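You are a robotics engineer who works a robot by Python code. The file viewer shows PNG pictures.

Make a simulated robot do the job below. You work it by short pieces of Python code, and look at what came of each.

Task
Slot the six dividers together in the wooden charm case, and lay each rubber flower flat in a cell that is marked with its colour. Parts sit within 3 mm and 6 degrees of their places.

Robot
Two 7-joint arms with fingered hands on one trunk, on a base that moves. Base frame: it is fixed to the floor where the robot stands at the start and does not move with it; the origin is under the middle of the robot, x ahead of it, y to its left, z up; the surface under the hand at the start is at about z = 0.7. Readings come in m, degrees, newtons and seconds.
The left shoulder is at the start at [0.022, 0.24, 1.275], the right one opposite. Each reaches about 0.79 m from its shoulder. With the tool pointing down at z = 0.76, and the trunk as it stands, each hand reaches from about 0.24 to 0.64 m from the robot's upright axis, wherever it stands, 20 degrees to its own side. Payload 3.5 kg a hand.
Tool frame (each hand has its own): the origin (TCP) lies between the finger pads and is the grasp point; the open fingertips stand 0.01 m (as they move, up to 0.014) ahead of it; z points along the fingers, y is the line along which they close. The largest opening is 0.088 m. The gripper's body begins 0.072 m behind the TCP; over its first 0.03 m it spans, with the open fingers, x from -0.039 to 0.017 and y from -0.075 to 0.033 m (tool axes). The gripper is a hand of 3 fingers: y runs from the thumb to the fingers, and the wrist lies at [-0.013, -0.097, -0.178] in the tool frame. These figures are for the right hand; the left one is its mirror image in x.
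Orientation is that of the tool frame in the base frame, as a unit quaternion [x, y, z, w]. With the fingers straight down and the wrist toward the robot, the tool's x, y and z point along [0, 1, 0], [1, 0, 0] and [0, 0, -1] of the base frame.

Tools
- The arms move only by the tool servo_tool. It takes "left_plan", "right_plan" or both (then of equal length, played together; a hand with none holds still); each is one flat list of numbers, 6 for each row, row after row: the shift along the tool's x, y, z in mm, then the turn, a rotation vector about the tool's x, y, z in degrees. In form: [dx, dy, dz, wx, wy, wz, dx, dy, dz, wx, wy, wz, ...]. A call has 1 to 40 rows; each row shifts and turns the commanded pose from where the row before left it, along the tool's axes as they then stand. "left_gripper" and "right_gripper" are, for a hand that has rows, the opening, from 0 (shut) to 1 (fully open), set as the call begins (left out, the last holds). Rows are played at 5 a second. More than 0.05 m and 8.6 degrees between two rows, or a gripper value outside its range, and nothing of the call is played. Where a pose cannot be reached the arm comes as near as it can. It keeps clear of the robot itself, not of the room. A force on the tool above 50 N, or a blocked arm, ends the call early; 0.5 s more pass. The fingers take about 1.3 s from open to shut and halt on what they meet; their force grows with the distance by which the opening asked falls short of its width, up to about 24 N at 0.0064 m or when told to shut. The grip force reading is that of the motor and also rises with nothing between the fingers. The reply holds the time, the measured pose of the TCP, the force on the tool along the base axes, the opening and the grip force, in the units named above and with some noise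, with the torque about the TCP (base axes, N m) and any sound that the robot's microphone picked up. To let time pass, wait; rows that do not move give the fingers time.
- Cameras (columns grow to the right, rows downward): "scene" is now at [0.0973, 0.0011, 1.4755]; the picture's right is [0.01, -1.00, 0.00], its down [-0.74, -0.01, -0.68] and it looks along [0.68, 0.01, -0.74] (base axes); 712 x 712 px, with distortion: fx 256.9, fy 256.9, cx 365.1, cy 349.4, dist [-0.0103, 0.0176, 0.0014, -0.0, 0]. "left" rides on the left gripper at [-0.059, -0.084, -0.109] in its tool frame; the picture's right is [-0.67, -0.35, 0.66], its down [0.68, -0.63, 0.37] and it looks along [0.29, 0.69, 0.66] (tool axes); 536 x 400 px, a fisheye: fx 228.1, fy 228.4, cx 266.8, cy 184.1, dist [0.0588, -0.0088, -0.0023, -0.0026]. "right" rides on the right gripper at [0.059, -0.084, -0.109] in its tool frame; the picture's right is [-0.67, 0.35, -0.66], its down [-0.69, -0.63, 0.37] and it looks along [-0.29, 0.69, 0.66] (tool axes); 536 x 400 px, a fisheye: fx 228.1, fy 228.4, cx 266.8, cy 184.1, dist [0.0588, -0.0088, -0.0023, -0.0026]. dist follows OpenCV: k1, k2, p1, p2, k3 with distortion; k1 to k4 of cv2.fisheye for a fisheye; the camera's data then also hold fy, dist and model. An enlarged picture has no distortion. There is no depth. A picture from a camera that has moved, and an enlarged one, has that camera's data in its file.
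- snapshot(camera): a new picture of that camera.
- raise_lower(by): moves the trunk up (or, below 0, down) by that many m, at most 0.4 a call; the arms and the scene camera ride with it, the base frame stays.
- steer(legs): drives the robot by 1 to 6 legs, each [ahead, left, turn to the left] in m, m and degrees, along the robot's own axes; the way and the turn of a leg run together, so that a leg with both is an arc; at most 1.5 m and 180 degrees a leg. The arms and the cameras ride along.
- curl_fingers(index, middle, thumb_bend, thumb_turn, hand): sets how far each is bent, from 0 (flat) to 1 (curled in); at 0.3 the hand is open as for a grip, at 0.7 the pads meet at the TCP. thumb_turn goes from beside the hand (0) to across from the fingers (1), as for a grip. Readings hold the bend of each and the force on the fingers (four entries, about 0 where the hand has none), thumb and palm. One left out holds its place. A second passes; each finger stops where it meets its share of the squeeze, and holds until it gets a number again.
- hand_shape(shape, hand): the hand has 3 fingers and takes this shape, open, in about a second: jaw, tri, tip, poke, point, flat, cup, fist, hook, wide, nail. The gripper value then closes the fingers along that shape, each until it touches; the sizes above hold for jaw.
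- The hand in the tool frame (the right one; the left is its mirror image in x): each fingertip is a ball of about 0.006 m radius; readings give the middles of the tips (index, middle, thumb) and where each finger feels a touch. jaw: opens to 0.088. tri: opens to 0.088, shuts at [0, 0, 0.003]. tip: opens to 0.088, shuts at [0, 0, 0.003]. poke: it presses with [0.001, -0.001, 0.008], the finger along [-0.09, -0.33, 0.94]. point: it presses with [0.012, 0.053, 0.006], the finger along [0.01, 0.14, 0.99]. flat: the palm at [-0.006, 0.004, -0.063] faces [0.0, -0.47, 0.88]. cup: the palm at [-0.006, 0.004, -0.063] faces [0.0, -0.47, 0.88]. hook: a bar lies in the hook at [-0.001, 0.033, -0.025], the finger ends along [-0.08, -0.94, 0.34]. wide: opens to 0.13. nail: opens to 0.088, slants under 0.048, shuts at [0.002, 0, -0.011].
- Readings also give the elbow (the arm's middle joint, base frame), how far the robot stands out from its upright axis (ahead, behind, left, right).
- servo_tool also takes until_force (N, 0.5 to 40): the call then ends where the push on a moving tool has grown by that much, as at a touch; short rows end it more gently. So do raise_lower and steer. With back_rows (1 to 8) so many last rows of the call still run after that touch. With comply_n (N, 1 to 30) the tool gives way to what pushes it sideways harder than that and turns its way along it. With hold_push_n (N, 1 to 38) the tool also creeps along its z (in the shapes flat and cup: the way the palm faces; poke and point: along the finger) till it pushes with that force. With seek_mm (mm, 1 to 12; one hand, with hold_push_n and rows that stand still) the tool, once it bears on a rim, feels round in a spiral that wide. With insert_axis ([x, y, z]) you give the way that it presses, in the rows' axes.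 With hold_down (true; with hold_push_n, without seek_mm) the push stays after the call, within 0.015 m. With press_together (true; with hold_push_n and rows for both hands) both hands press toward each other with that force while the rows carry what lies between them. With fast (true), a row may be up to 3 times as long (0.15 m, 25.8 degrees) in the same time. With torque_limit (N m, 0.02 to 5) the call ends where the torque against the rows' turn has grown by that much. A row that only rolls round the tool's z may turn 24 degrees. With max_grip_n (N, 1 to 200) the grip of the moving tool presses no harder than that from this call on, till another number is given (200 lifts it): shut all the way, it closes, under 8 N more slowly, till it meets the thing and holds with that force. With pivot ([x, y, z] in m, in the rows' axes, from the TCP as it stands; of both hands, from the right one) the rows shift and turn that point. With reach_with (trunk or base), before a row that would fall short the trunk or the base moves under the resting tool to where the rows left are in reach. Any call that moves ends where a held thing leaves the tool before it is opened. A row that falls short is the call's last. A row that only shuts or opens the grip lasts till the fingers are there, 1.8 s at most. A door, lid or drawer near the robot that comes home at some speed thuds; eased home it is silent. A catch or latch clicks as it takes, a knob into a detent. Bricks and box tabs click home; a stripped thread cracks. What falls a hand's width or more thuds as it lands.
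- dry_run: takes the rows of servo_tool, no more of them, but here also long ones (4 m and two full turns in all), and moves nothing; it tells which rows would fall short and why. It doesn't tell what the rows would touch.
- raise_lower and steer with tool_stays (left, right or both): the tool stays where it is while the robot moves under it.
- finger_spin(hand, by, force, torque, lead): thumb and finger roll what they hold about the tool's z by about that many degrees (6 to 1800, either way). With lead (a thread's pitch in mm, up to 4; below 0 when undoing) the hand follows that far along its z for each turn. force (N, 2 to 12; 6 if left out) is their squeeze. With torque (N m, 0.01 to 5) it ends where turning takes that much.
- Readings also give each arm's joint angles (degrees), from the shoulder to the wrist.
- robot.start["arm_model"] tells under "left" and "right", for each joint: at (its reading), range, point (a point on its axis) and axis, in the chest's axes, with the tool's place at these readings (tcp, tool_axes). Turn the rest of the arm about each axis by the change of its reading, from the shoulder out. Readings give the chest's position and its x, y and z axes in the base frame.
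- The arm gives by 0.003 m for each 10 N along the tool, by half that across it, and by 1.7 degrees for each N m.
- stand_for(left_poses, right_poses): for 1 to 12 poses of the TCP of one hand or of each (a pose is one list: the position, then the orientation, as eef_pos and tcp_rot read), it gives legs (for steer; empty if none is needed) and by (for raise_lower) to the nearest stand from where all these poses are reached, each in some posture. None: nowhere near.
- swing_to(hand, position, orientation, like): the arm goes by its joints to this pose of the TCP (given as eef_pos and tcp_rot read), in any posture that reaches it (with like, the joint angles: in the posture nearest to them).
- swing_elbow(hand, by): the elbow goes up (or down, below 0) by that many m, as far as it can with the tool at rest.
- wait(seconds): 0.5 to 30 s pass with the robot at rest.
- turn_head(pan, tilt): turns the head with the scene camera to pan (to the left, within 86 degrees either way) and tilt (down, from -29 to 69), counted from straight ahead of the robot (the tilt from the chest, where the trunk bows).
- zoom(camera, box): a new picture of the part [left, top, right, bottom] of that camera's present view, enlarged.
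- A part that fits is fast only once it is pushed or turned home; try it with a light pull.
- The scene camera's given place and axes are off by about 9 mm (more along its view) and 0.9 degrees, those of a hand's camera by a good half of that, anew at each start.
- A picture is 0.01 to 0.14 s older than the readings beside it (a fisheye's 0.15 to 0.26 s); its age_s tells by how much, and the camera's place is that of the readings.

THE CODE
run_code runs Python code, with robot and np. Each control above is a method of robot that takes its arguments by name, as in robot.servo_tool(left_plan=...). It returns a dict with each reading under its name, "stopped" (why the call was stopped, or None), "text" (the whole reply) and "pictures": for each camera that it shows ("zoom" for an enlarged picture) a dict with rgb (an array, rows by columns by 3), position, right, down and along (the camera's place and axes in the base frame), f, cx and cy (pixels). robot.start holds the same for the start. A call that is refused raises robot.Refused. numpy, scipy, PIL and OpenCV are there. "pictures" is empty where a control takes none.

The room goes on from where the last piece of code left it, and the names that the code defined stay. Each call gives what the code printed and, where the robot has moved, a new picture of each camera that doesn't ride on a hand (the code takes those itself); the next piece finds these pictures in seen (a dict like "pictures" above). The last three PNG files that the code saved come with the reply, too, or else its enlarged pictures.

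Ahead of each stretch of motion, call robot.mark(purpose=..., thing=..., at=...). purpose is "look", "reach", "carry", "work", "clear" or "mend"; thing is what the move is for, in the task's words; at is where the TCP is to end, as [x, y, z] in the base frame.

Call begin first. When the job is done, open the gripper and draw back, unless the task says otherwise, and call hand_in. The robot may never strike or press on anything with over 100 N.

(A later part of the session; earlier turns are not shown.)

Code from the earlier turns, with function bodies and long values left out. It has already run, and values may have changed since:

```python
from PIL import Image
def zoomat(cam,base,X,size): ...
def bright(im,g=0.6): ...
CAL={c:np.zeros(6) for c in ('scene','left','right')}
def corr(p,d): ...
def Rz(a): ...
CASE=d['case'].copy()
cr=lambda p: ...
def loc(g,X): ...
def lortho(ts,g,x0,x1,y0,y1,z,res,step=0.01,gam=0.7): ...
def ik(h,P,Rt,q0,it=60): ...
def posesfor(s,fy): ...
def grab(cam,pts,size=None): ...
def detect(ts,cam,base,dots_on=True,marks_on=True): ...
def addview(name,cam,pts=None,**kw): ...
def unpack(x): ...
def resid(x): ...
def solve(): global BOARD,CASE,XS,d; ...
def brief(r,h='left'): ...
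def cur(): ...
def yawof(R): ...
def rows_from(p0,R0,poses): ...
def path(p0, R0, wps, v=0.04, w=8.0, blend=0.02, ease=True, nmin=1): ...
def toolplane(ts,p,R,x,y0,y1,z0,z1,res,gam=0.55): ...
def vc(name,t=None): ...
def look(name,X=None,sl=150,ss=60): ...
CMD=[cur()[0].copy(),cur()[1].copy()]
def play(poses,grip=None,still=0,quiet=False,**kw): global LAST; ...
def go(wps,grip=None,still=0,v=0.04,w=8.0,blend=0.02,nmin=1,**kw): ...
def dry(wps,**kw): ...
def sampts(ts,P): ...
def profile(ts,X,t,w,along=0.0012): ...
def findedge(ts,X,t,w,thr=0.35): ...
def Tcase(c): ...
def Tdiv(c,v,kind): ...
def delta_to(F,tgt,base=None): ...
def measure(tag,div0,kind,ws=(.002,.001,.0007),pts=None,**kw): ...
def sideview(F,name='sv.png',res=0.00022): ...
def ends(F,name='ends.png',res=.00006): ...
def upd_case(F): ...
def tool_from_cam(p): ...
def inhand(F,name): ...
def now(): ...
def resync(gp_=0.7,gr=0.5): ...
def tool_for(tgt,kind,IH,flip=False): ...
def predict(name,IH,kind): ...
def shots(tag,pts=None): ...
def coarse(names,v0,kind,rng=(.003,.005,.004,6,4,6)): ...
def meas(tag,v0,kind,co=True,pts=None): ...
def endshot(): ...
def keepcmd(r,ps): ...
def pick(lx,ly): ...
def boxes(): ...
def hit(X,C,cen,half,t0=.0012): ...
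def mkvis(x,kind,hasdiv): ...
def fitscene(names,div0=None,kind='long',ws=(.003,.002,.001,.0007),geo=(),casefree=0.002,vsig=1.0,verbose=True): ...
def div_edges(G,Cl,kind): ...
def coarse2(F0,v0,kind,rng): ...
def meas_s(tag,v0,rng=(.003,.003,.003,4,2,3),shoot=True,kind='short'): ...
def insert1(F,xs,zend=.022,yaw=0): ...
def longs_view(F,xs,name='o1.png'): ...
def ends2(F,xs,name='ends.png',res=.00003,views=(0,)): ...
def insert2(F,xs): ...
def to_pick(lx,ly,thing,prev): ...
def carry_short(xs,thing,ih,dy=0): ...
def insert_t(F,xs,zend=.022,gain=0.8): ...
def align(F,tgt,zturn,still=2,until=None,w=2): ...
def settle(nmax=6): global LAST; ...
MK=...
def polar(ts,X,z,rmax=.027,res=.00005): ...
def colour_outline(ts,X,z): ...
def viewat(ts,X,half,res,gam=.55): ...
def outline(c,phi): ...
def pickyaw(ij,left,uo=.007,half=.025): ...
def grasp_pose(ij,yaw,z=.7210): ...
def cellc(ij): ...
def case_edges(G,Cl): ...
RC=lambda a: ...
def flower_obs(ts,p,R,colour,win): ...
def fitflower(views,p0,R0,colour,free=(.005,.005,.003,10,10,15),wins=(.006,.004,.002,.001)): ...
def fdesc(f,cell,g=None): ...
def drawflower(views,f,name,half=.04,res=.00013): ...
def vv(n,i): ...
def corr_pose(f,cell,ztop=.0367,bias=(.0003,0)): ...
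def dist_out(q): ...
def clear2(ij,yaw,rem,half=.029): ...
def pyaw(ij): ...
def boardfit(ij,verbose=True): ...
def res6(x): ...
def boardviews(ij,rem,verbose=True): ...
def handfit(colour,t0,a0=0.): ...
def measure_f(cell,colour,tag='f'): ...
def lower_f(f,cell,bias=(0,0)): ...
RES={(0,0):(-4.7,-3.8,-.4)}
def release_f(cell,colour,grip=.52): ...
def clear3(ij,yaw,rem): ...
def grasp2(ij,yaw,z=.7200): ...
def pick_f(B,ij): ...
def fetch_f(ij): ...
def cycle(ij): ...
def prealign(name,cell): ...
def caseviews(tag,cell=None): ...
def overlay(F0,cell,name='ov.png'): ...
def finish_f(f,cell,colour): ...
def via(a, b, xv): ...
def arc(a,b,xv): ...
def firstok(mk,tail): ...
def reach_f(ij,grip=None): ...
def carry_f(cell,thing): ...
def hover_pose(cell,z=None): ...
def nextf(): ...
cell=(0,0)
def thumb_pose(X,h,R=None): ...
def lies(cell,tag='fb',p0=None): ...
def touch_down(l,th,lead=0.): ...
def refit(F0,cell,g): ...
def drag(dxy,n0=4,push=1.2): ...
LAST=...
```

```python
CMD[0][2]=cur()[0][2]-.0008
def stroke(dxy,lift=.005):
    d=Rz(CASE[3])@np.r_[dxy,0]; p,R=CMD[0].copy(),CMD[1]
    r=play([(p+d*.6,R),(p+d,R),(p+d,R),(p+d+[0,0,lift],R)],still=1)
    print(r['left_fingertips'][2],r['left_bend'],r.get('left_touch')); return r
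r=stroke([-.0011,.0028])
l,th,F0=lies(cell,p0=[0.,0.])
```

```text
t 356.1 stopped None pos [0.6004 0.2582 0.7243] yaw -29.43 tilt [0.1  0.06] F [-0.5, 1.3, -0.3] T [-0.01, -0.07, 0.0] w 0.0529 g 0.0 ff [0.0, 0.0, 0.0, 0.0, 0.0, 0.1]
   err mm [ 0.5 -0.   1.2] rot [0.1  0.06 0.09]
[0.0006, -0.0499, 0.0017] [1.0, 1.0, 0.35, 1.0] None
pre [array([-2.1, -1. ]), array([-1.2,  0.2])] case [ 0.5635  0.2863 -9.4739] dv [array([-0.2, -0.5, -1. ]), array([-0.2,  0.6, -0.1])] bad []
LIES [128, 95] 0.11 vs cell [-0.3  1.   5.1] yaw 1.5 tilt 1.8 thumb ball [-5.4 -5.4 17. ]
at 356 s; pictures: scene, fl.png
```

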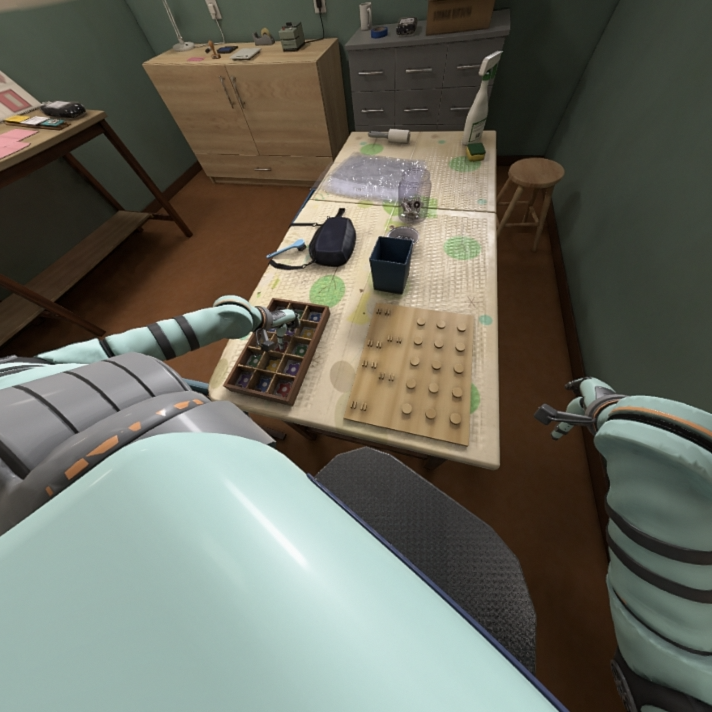

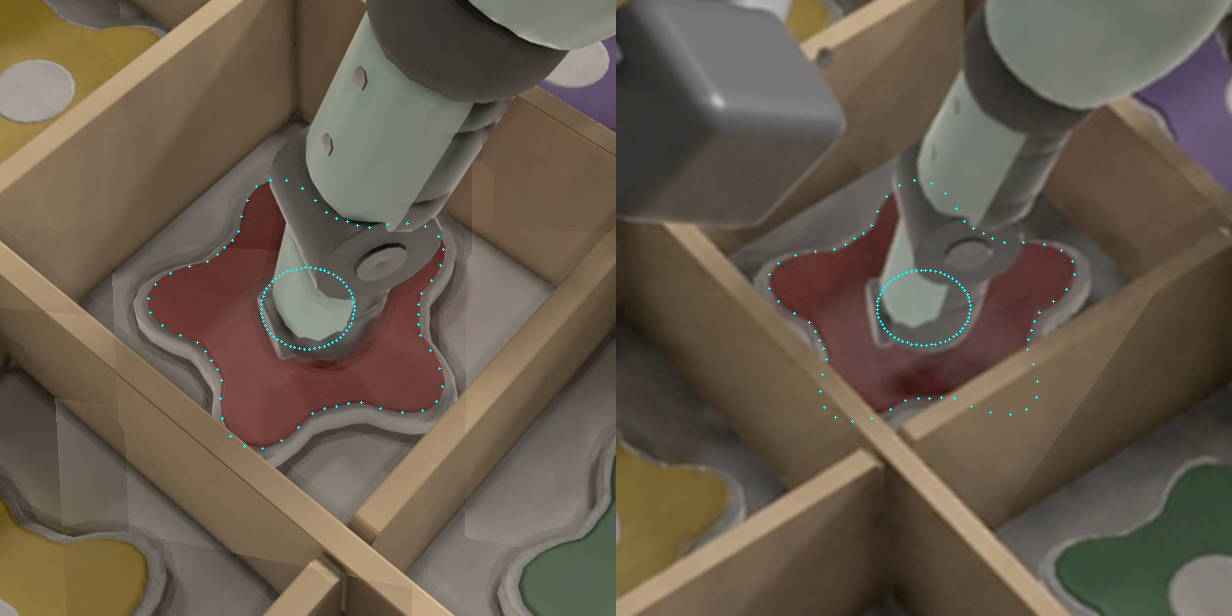

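```python
cell=(2,1); TH=np.array([.0004,-.0505,.0014])
Xf=cellc(cell)+Rz(CASE[3])@[RES[cell][0]/1000,RES[cell][1]/1000,0]
a=thumb_pose(Xf,.046); b=thumb_pose(Xf,.013); p=CMD[0].copy()
ps=path(*CMD,[(np.r_[p[:2],a[0][2]+.002],CMD[1]),a,(b[0]+[0,0,.005],b[1])],v=.025,blend=.008)+[b]
t=robot.dry_run(left_plan=rows_from(*CMD,ps))['text']; print(t,len(ps))
for q,R in ps: print(np.round((loc(CASE,q+R@TH)-[0,0,CASE[2]+.006])*1000),end=' ')
print()
if t.startswith('every row'):
    robot.mark(purpose='mend',thing='red flower',at=[float(x) for x in thumb_pose(Xf,.0055)[0]])
    r=play(ps,still=2,max_grip_n=1); print(r['left_fingertips'],r['left_bend'])
    l,th,F0=lies(cell)
```

```text
every row is in reach
left fingertips at the last pose, as now bent (base frame): [[0.723, 0.294, 0.774], [0.727, 0.306, 0.773], [0.686, 0.322, 0.724]] 10
[-7. -4. 24.] [-4. -3. 46.] [18.  8. 46.] [40. 18. 46.] [63. 29. 46.] [85. 40. 45.] [108.  51.  45.] [115.  54.  28.] [115.  54.  17.] [115.  54.  12.] 
t 358.6 stopped None pos [0.7273 0.2947 0.7247] yaw -29.43 tilt [0.04 0.16] F [0.6, 0.2, -0.5] T [-0.03, 0.0, 0.01] w 0.0531 g 0.0 ff [0.0, 0.0, 0.0, 0.1, 0.0, 0.0]
   err mm [-2.3 -1.  -0.1] rot [0.04 0.16 0.09]
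[[-0.0046, -0.0041, -0.0488], [0.0081, -0.0067, -0.0477], [-0.0029, -0.051, 0.0011]] [1.0, 1.0, 0.34, 0.98]
pre [array([-1.6,  1.1]), array([-1.5,  0. ])] case [ 0.5635  0.2863 -9.4713] dv [array([-0.4,  0.1, -0.9]), array([-0.2,  0.7, -0.3])] bad [('lfb', 1, 21, 0.45)]
LIES [115, 83] 0.1 vs cell [ 2.1 -2.6  5.9] yaw 1.2 tilt 1.3 thumb ball [-0.5 -6.6 18.7]
at 359 s; pictures: scene, fl.png
```

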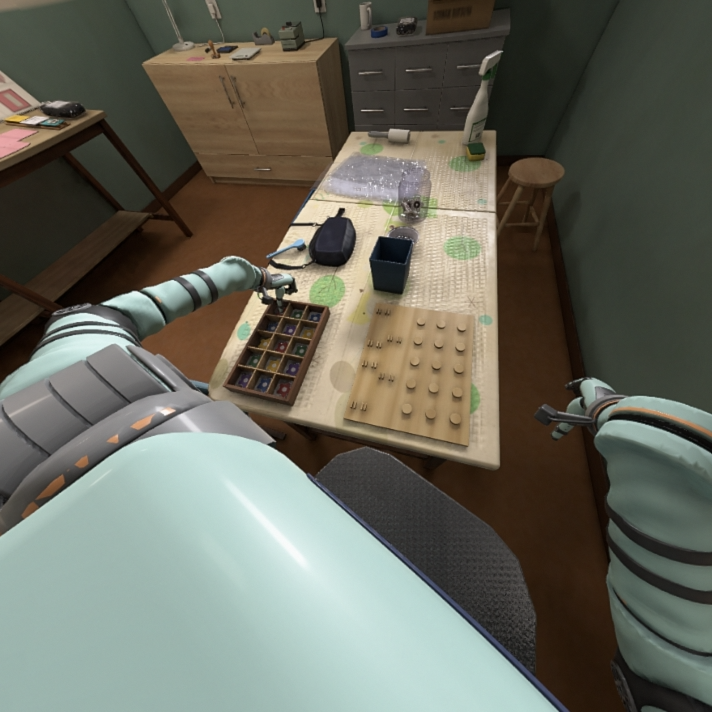

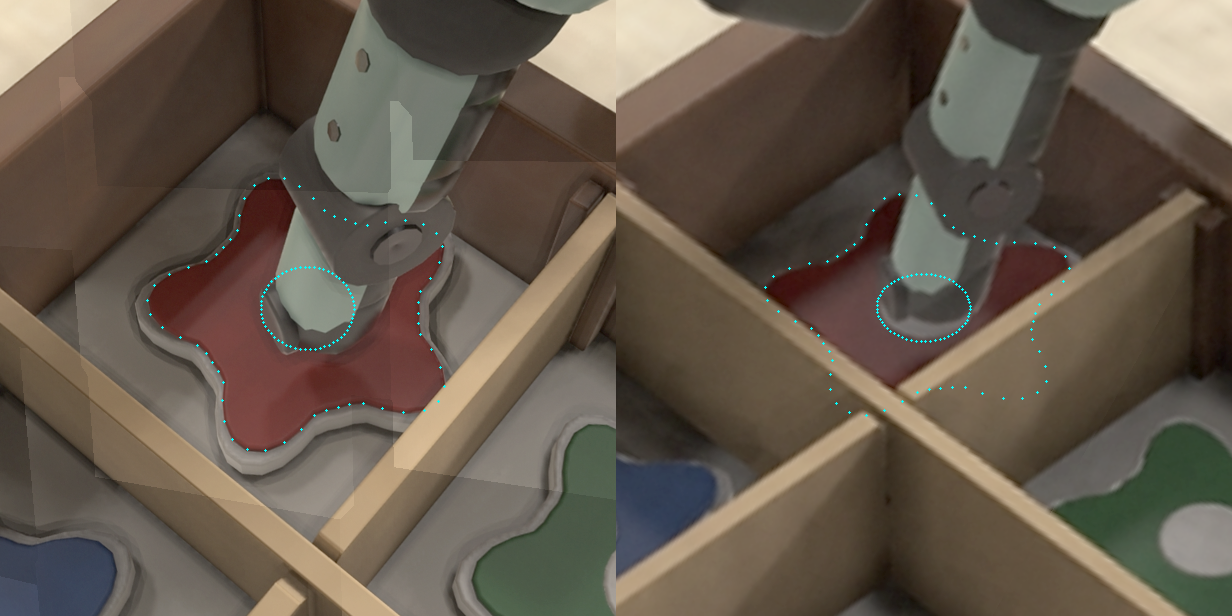

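```python
d=Rz(CASE[3])@np.r_[l[:2]-th[:2]+[-.0005,.0005],0]; p=CMD[0]+d; R=CMD[1]; dz=th[2]-.0120
ps=[(p-d*.3-[0,0,.0015],R),(p-[0,0,dz-.003],R)]+[(p-[0,0,dz-k*.001],R) for k in (2,1,0)]
r=play(ps,until_force=1.2); keepcmd(r,ps); print(r['left_fingertips'][2],r['left_bend'],r.get('left_touch'))
l,th,F0=lies(cell)
```

```text
t 359.9 stopped None pos [0.7321 0.3011 0.7188] yaw -29.43 tilt [0.04 0.16] F [0.3, -0.5, 0.8] T [0.0, 0.04, -0.01] w 0.0532 g 0.2 ff [0.0, 0.1, 0.0, 0.0, 0.8, 0.0]
   err mm [-0.2  1.3  0.7] rot [0.04 0.16 0.09]
[-0.0029, -0.051, 0.0011] [1.0, 1.0, 0.34, 0.98] [None, None, [-0.0031, -0.0513, 0.0064]]
pre [array([-0.3,  1.2]), array([-1.2,  0.2])] case [ 0.5635  0.2863 -9.4705] dv [array([-0.7,  0. , -0.9]), array([-0.2,  0.5, -0.1])] bad [('lfb', 1, 21, 0.44)]
LIES [98, 56] 0.07 vs cell [ 2.  -2.6  6. ] yaw 1.0 tilt 0.3 thumb ball [ 1.6 -2.1 13.1]
at 360 s; pictures: scene, fl.png
```

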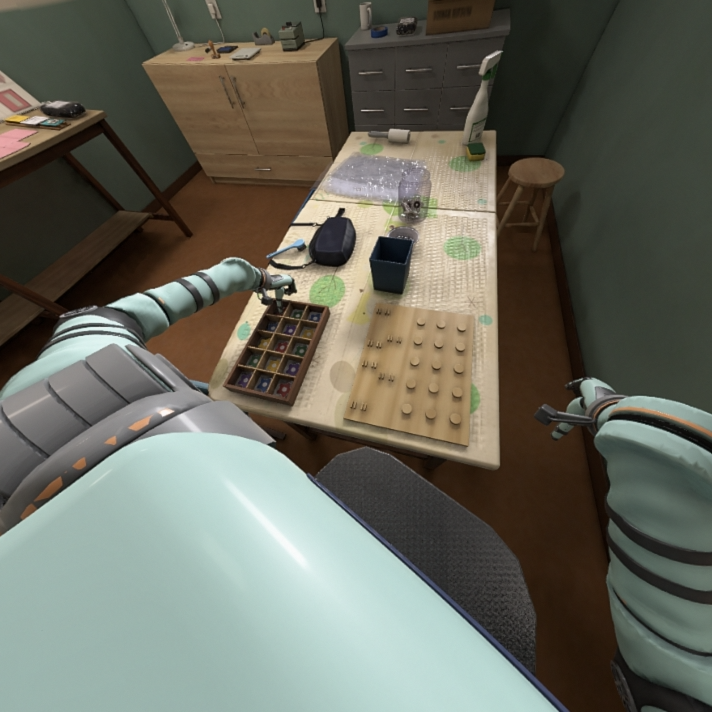

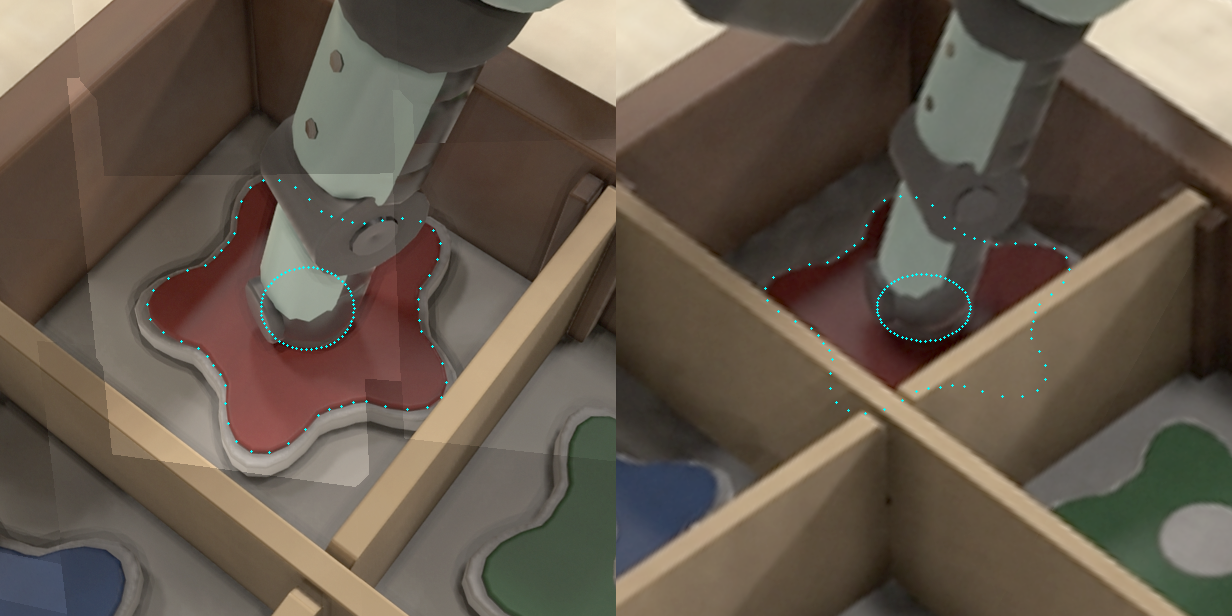

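```python
def stroke(dxy,lift=.005,dn=.0003):
    d=Rz(CASE[3])@np.r_[dxy,0]-[0,0,dn]; p,R=CMD[0].copy(),CMD[1]
    r=play([(p+d*.6,R),(p+d,R),(p+d,R),(p+d+[0,0,lift],R)],still=1)
    print(r['left_fingertips'][2],r['left_bend'],r.get('left_touch')); return r
r=stroke([-.0027,.0028])
l,th,F0=lies(cell,p0=[0.0005,-.0005])
```

```text
t 361.0 stopped None pos [0.7295 0.3041 0.7226] yaw -29.43 tilt [0.14 0.21] F [0.8, -0.5, 0.4] T [-0.02, 0.01, 0.05] w 0.0532 g 0.0 ff [0.1, 0.0, 0.1, 0.0, 0.1, 0.1]
   err mm [-0.6  1.1 -0.2] rot [0.14 0.21 0.09]
[-0.0031, -0.0496, 0.0011] [1.0, 1.0, 0.34, 0.98] None
pre [array([-1.2,  0. ]), array([-1.3,  0.3])] case [ 0.5635  0.2863 -9.4712] dv [array([0.9, 0.5, 1.2]), array([-0.3,  0.6, -0.1])] bad [('lfb', 1, 17, 0.43)]
LIES [119, 63] 0.08 vs cell [ 0.5 -0.9  5.9] yaw 0.6 tilt 0.3 thumb ball [ 0.6  0.2 13.8]
at 361 s; pictures: scene, fl.png
```

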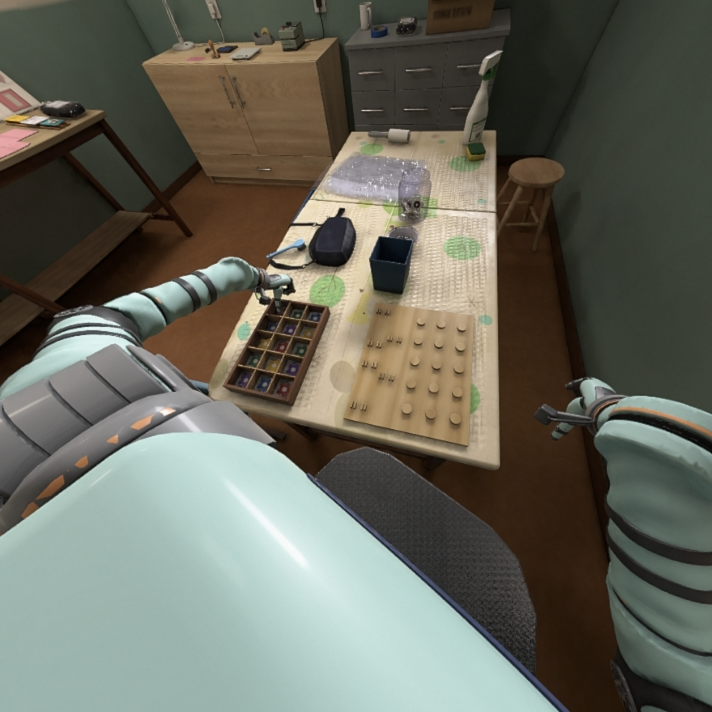

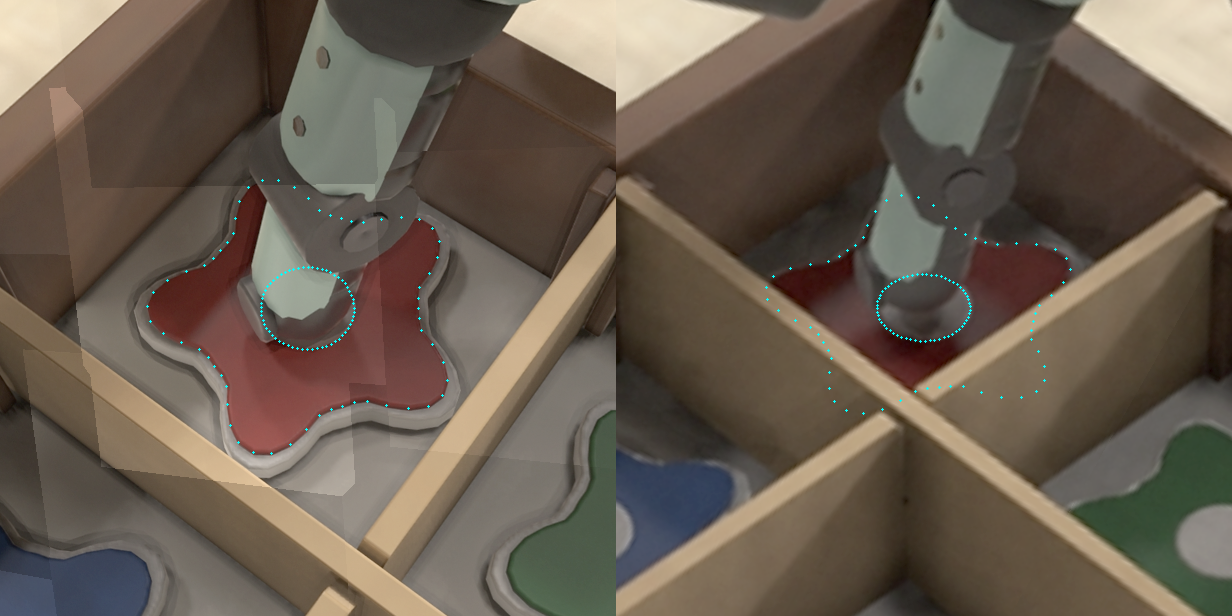

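```python
end=np.array([.60,.35,.87]); p=CMD[0].copy(); R=CMD[1]
ps1=path(*CMD,[(p+[0,0,.06],R)],v=.03); ps2=path(*ps1[-1],[(end,R)],v=.04)
t=robot.dry_run(left_plan=rows_from(*CMD,ps1+ps2))['text']; print(t)
if t.startswith('every row'):
    robot.mark(purpose='clear',thing='charm case',at=[float(x) for x in end])
    r=play(ps1,max_grip_n=200); r=play(ps2,grip=1.0,still=2); print(r['left_fingertips'],r['left_shape'])
    F0=caseviews('end')
    for c in sorted(RES,reverse=True):
        f=fitflower(F0['views'],cellc(c)+[0,0,.0055],Rz(CASE[3]-90),MK[c]); l,yw,tl=fdesc(f,c)
        print(c,MK[c],f['n'],f['mad'],np.round(l*1000,1),'off',round(float(np.hypot(*l[:2]))*1000,1),'yaw',round(yw,1),'tilt',round(tl,1))
    ims=[bright(lortho(ts,CASE,-.165,.165,-.11,.11,CASE[2]+.0055,.00033),.7) for ts in F0['views']]
    Image.fromarray(np.hstack(ims)).save('end.png')
```

```text
every row is in reach
left fingertips at the last pose, as now bent (base frame): [[0.593, 0.347, 0.919], [0.597, 0.36, 0.918], [0.554, 0.372, 0.869]]
t 362.2 stopped None pos [0.7296 0.3029 0.7839] yaw -29.43 tilt [0.1  0.06] F [-0.5, 0.2, -1.2] T [0.03, -0.02, -0.01] w 0.0533 g 0.0 ff [0.0, 0.1, 0.1, 0.0, 0.1, 0.0]
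   err mm [-0.5 -0.1  1.1] rot [0.1  0.06 0.09]
t 364.1 stopped None pos [0.6001 0.35   0.872 ] yaw -29.43 tilt [0.1  0.06] F [-0.5, 0.3, 0.0] T [0.02, -0.02, -0.01] w 0.0854 g 0.0 ff [0.1, 0.1, 0.0, 0.0, 0.1, 0.0]
   err mm [0.1 0.  2. ] rot [0.1  0.06 0.09]
[[-0.0052, 0.0466, 0.0022], [0.0094, 0.0502, 0.0031], [0.0009, -0.0498, 0.0007]] jaw
pre [array([-0.9,  0.3]), array([-1.3,  0.8])] case [ 0.5635  0.2863 -9.4739] dv [array([-0.1, -0.1,  0.1]), array([-0.5,  0.3,  0.2])] bad []
(2, 1) red [210, 176] 0.15 [ 0.6 -0.7  5.6] off 0.9 yaw 0.5 tilt 1.0
(2, 0) green [207, 172] 0.15 [-0.6  0.3  5.5] off 0.6 yaw 0.5 tilt 1.1
(2, -1) blue [206, 191] 0.15 [-0.2  0.7  5.4] off 0.7 yaw -1.2 tilt 1.2
(1, 1) blue [232, 177] 0.17 [-0.8 -0.2  5.4] off 0.8 yaw 2.7 tilt 0.6
(1, 0) purple [233, 206] 0.12 [0.6 0.1 5.5] off 0.6 yaw -1.0 tilt 0.6
(1, -1) yellow [233, 213] 0.13 [-0.2 -0.2  5.7] off 0.3 yaw 0.7 tilt 1.0
(0, 1) yellow [209, 162] 0.1 [ 0.6 -2.   5.8] off 2.0 yaw 2.3 tilt 3.2
(0, 0) red [240, 215] 0.11 [-0.2  0.9  5.3] off 0.9 yaw 1.5 tilt 0.8
(0, -1) green [240, 213] 0.15 [ 0.3 -1.2  5.3] off 1.2 yaw 0.4 tilt 0.3
(-1, 1) green [218, 164] 0.19 [0.7 0.2 5.8] off 0.7 yaw 0.1 tilt 6.8
(-1, 0) yellow [240, 215] 0.12 [-0.7 -0.4  5.5] off 0.8 yaw 0.1 tilt 0.8
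(-1, -1) purple [234, 214] 0.14 [-0.8 -0.6  5.3] off 1.0 yaw -3.3 tilt 0.5
(-2, 1) purple [240, 191] 0.18 [-0.2 -0.1  5.4] off 0.2 yaw -1.4 tilt 0.8
(-2, 0) blue [240, 220] 0.18 [0.1 0.2 5.1] off 0.3 yaw -1.1 tilt 0.8
(-2, -1) red [209, 228] 0.16 [-0.7  0.5  5.2] off 0.8 yaw 0.0 tilt 1.3
at 364 s; pictures: scene, end.png
```

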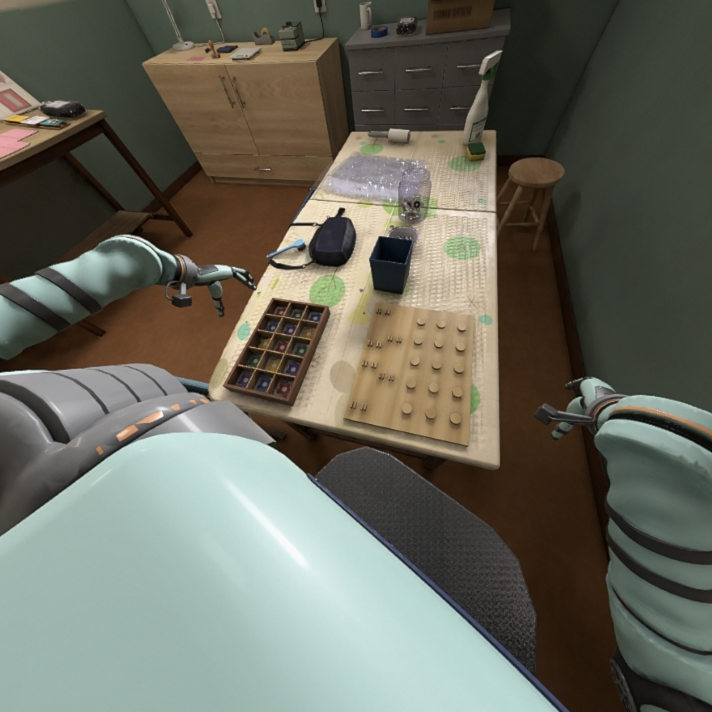

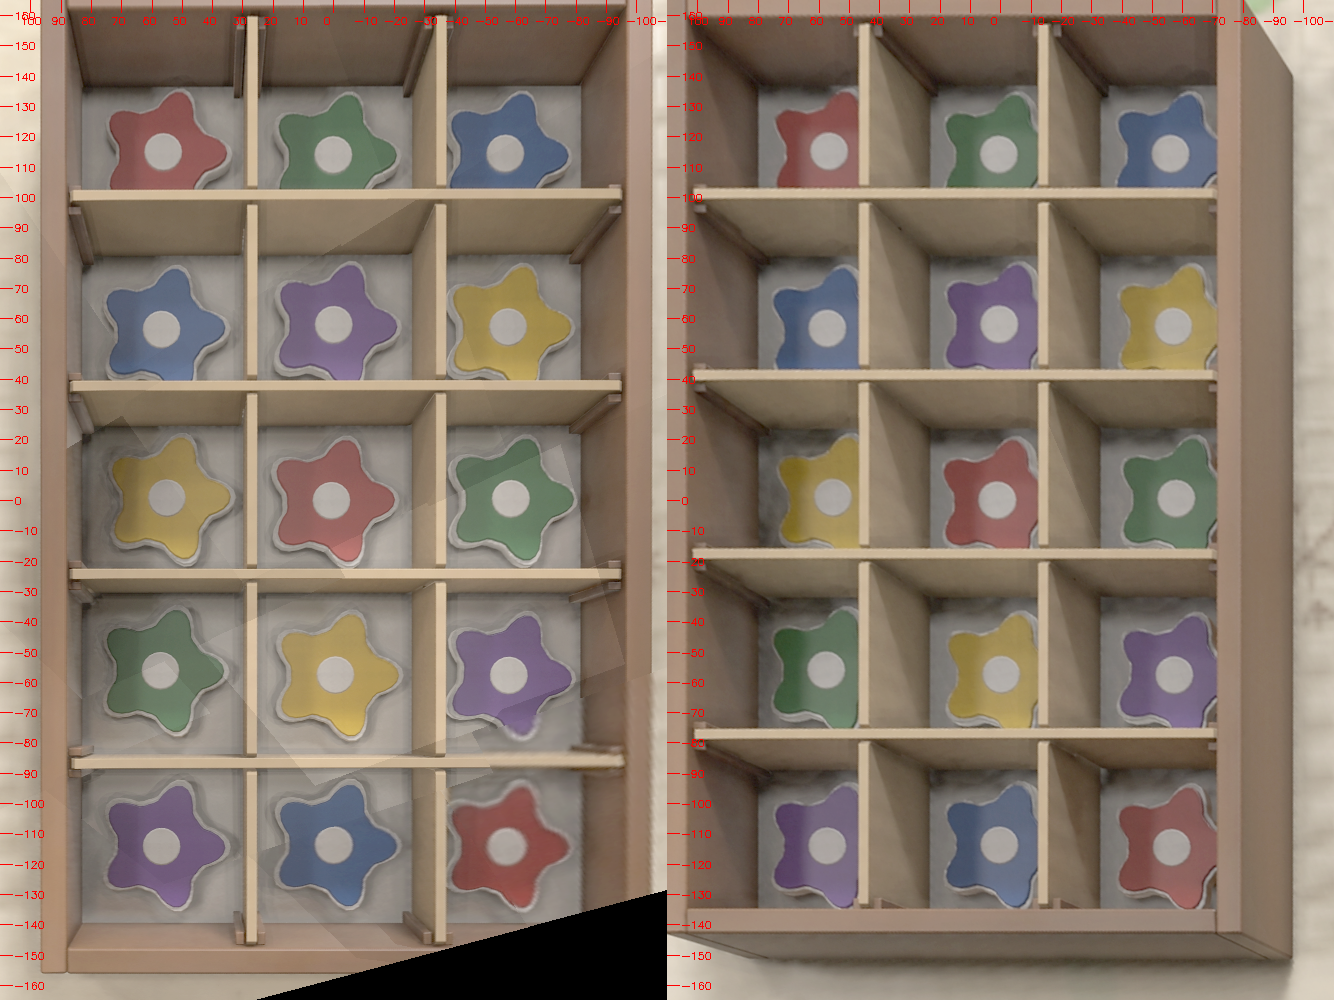

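```python
c=(-1,1); X=cellc(c)+[0,0,.0055]; views=[]
for cam,s,V in (('left',90,F0['views'][0]),('scene',40,F0['views'][1])):
    b=robot.snapshot(camera=cam)['pictures'][cam]; z=corr(zoomat(cam,corr(b,CAL[cam]),X,s),CAL[cam])
    views.append([dict(z,position=V[0]['position'],right=V[0]['right'],down=V[0]['down'],along=V[0]['along'])])
ff=fitflower(views,X,Rz(CASE[3]-90),'green',free=(.005,.005,.003,.01,.01,15)); print('held flat',ff['n'],ff['mad'],fdesc(ff,c))
f2=fitflower(views,X,Rz(CASE[3]-90),'green'); print('free',f2['n'],f2['mad'],fdesc(f2,c))
drawflower(views,ff,'fl.png',half=.034,res=.0001)
print('divider edge residuals',[(n,k,float(m)) for n,ob,k,cn,m,s in F0['info'] if k>=12 and cn>=8])
```

```text
held flat [204, 180] 0.23 (array([0.0008, 0.0004, 0.0052]), np.float64(-0.1849632911129646), np.float64(0.001130891117238989))
free [203, 176] 0.19 (array([0.0007, 0.0003, 0.0056]), np.float64(-0.14723448740298295), np.float64(3.8989843515769262))
divider edge residuals [('lend', 12, 0.22), ('lend', 13, 0.22), ('lend', 14, -0.03), ('lend', 15, 0.01), ('lend', 16, -0.02), ('lend', 17, 0.03), ('lend', 18, -0.37), ('lend', 19, -0.3), ('lend', 20, 0.02), ('lend', 21, 0.12), ('lend', 22, 0.11), ('lend', 23, 0.29), ('send', 12, 0.05), ('send', 13, 0.23), ('send', 14, -0.15), ('send', 15, 0.0), ('send', 16, 0.18), ('send', 17, 0.04), ('send', 18, -0.23), ('send', 19, -0.35), ('send', 20, 0.11), ('send', 21, 0.0), ('send', 22, 0.22), ('send', 23, 0.11)]
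at 364 s; pictures: fl.png
```

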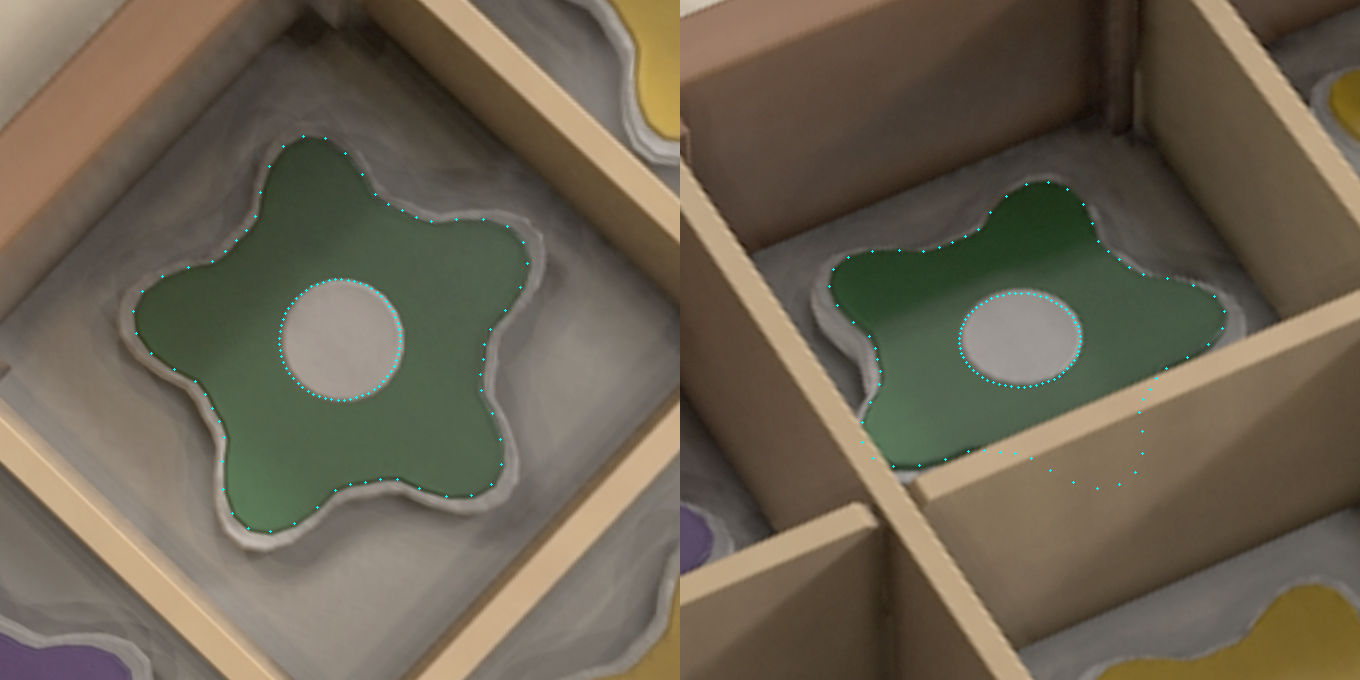

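Request:
hand_in()

```text
Handed in.
```

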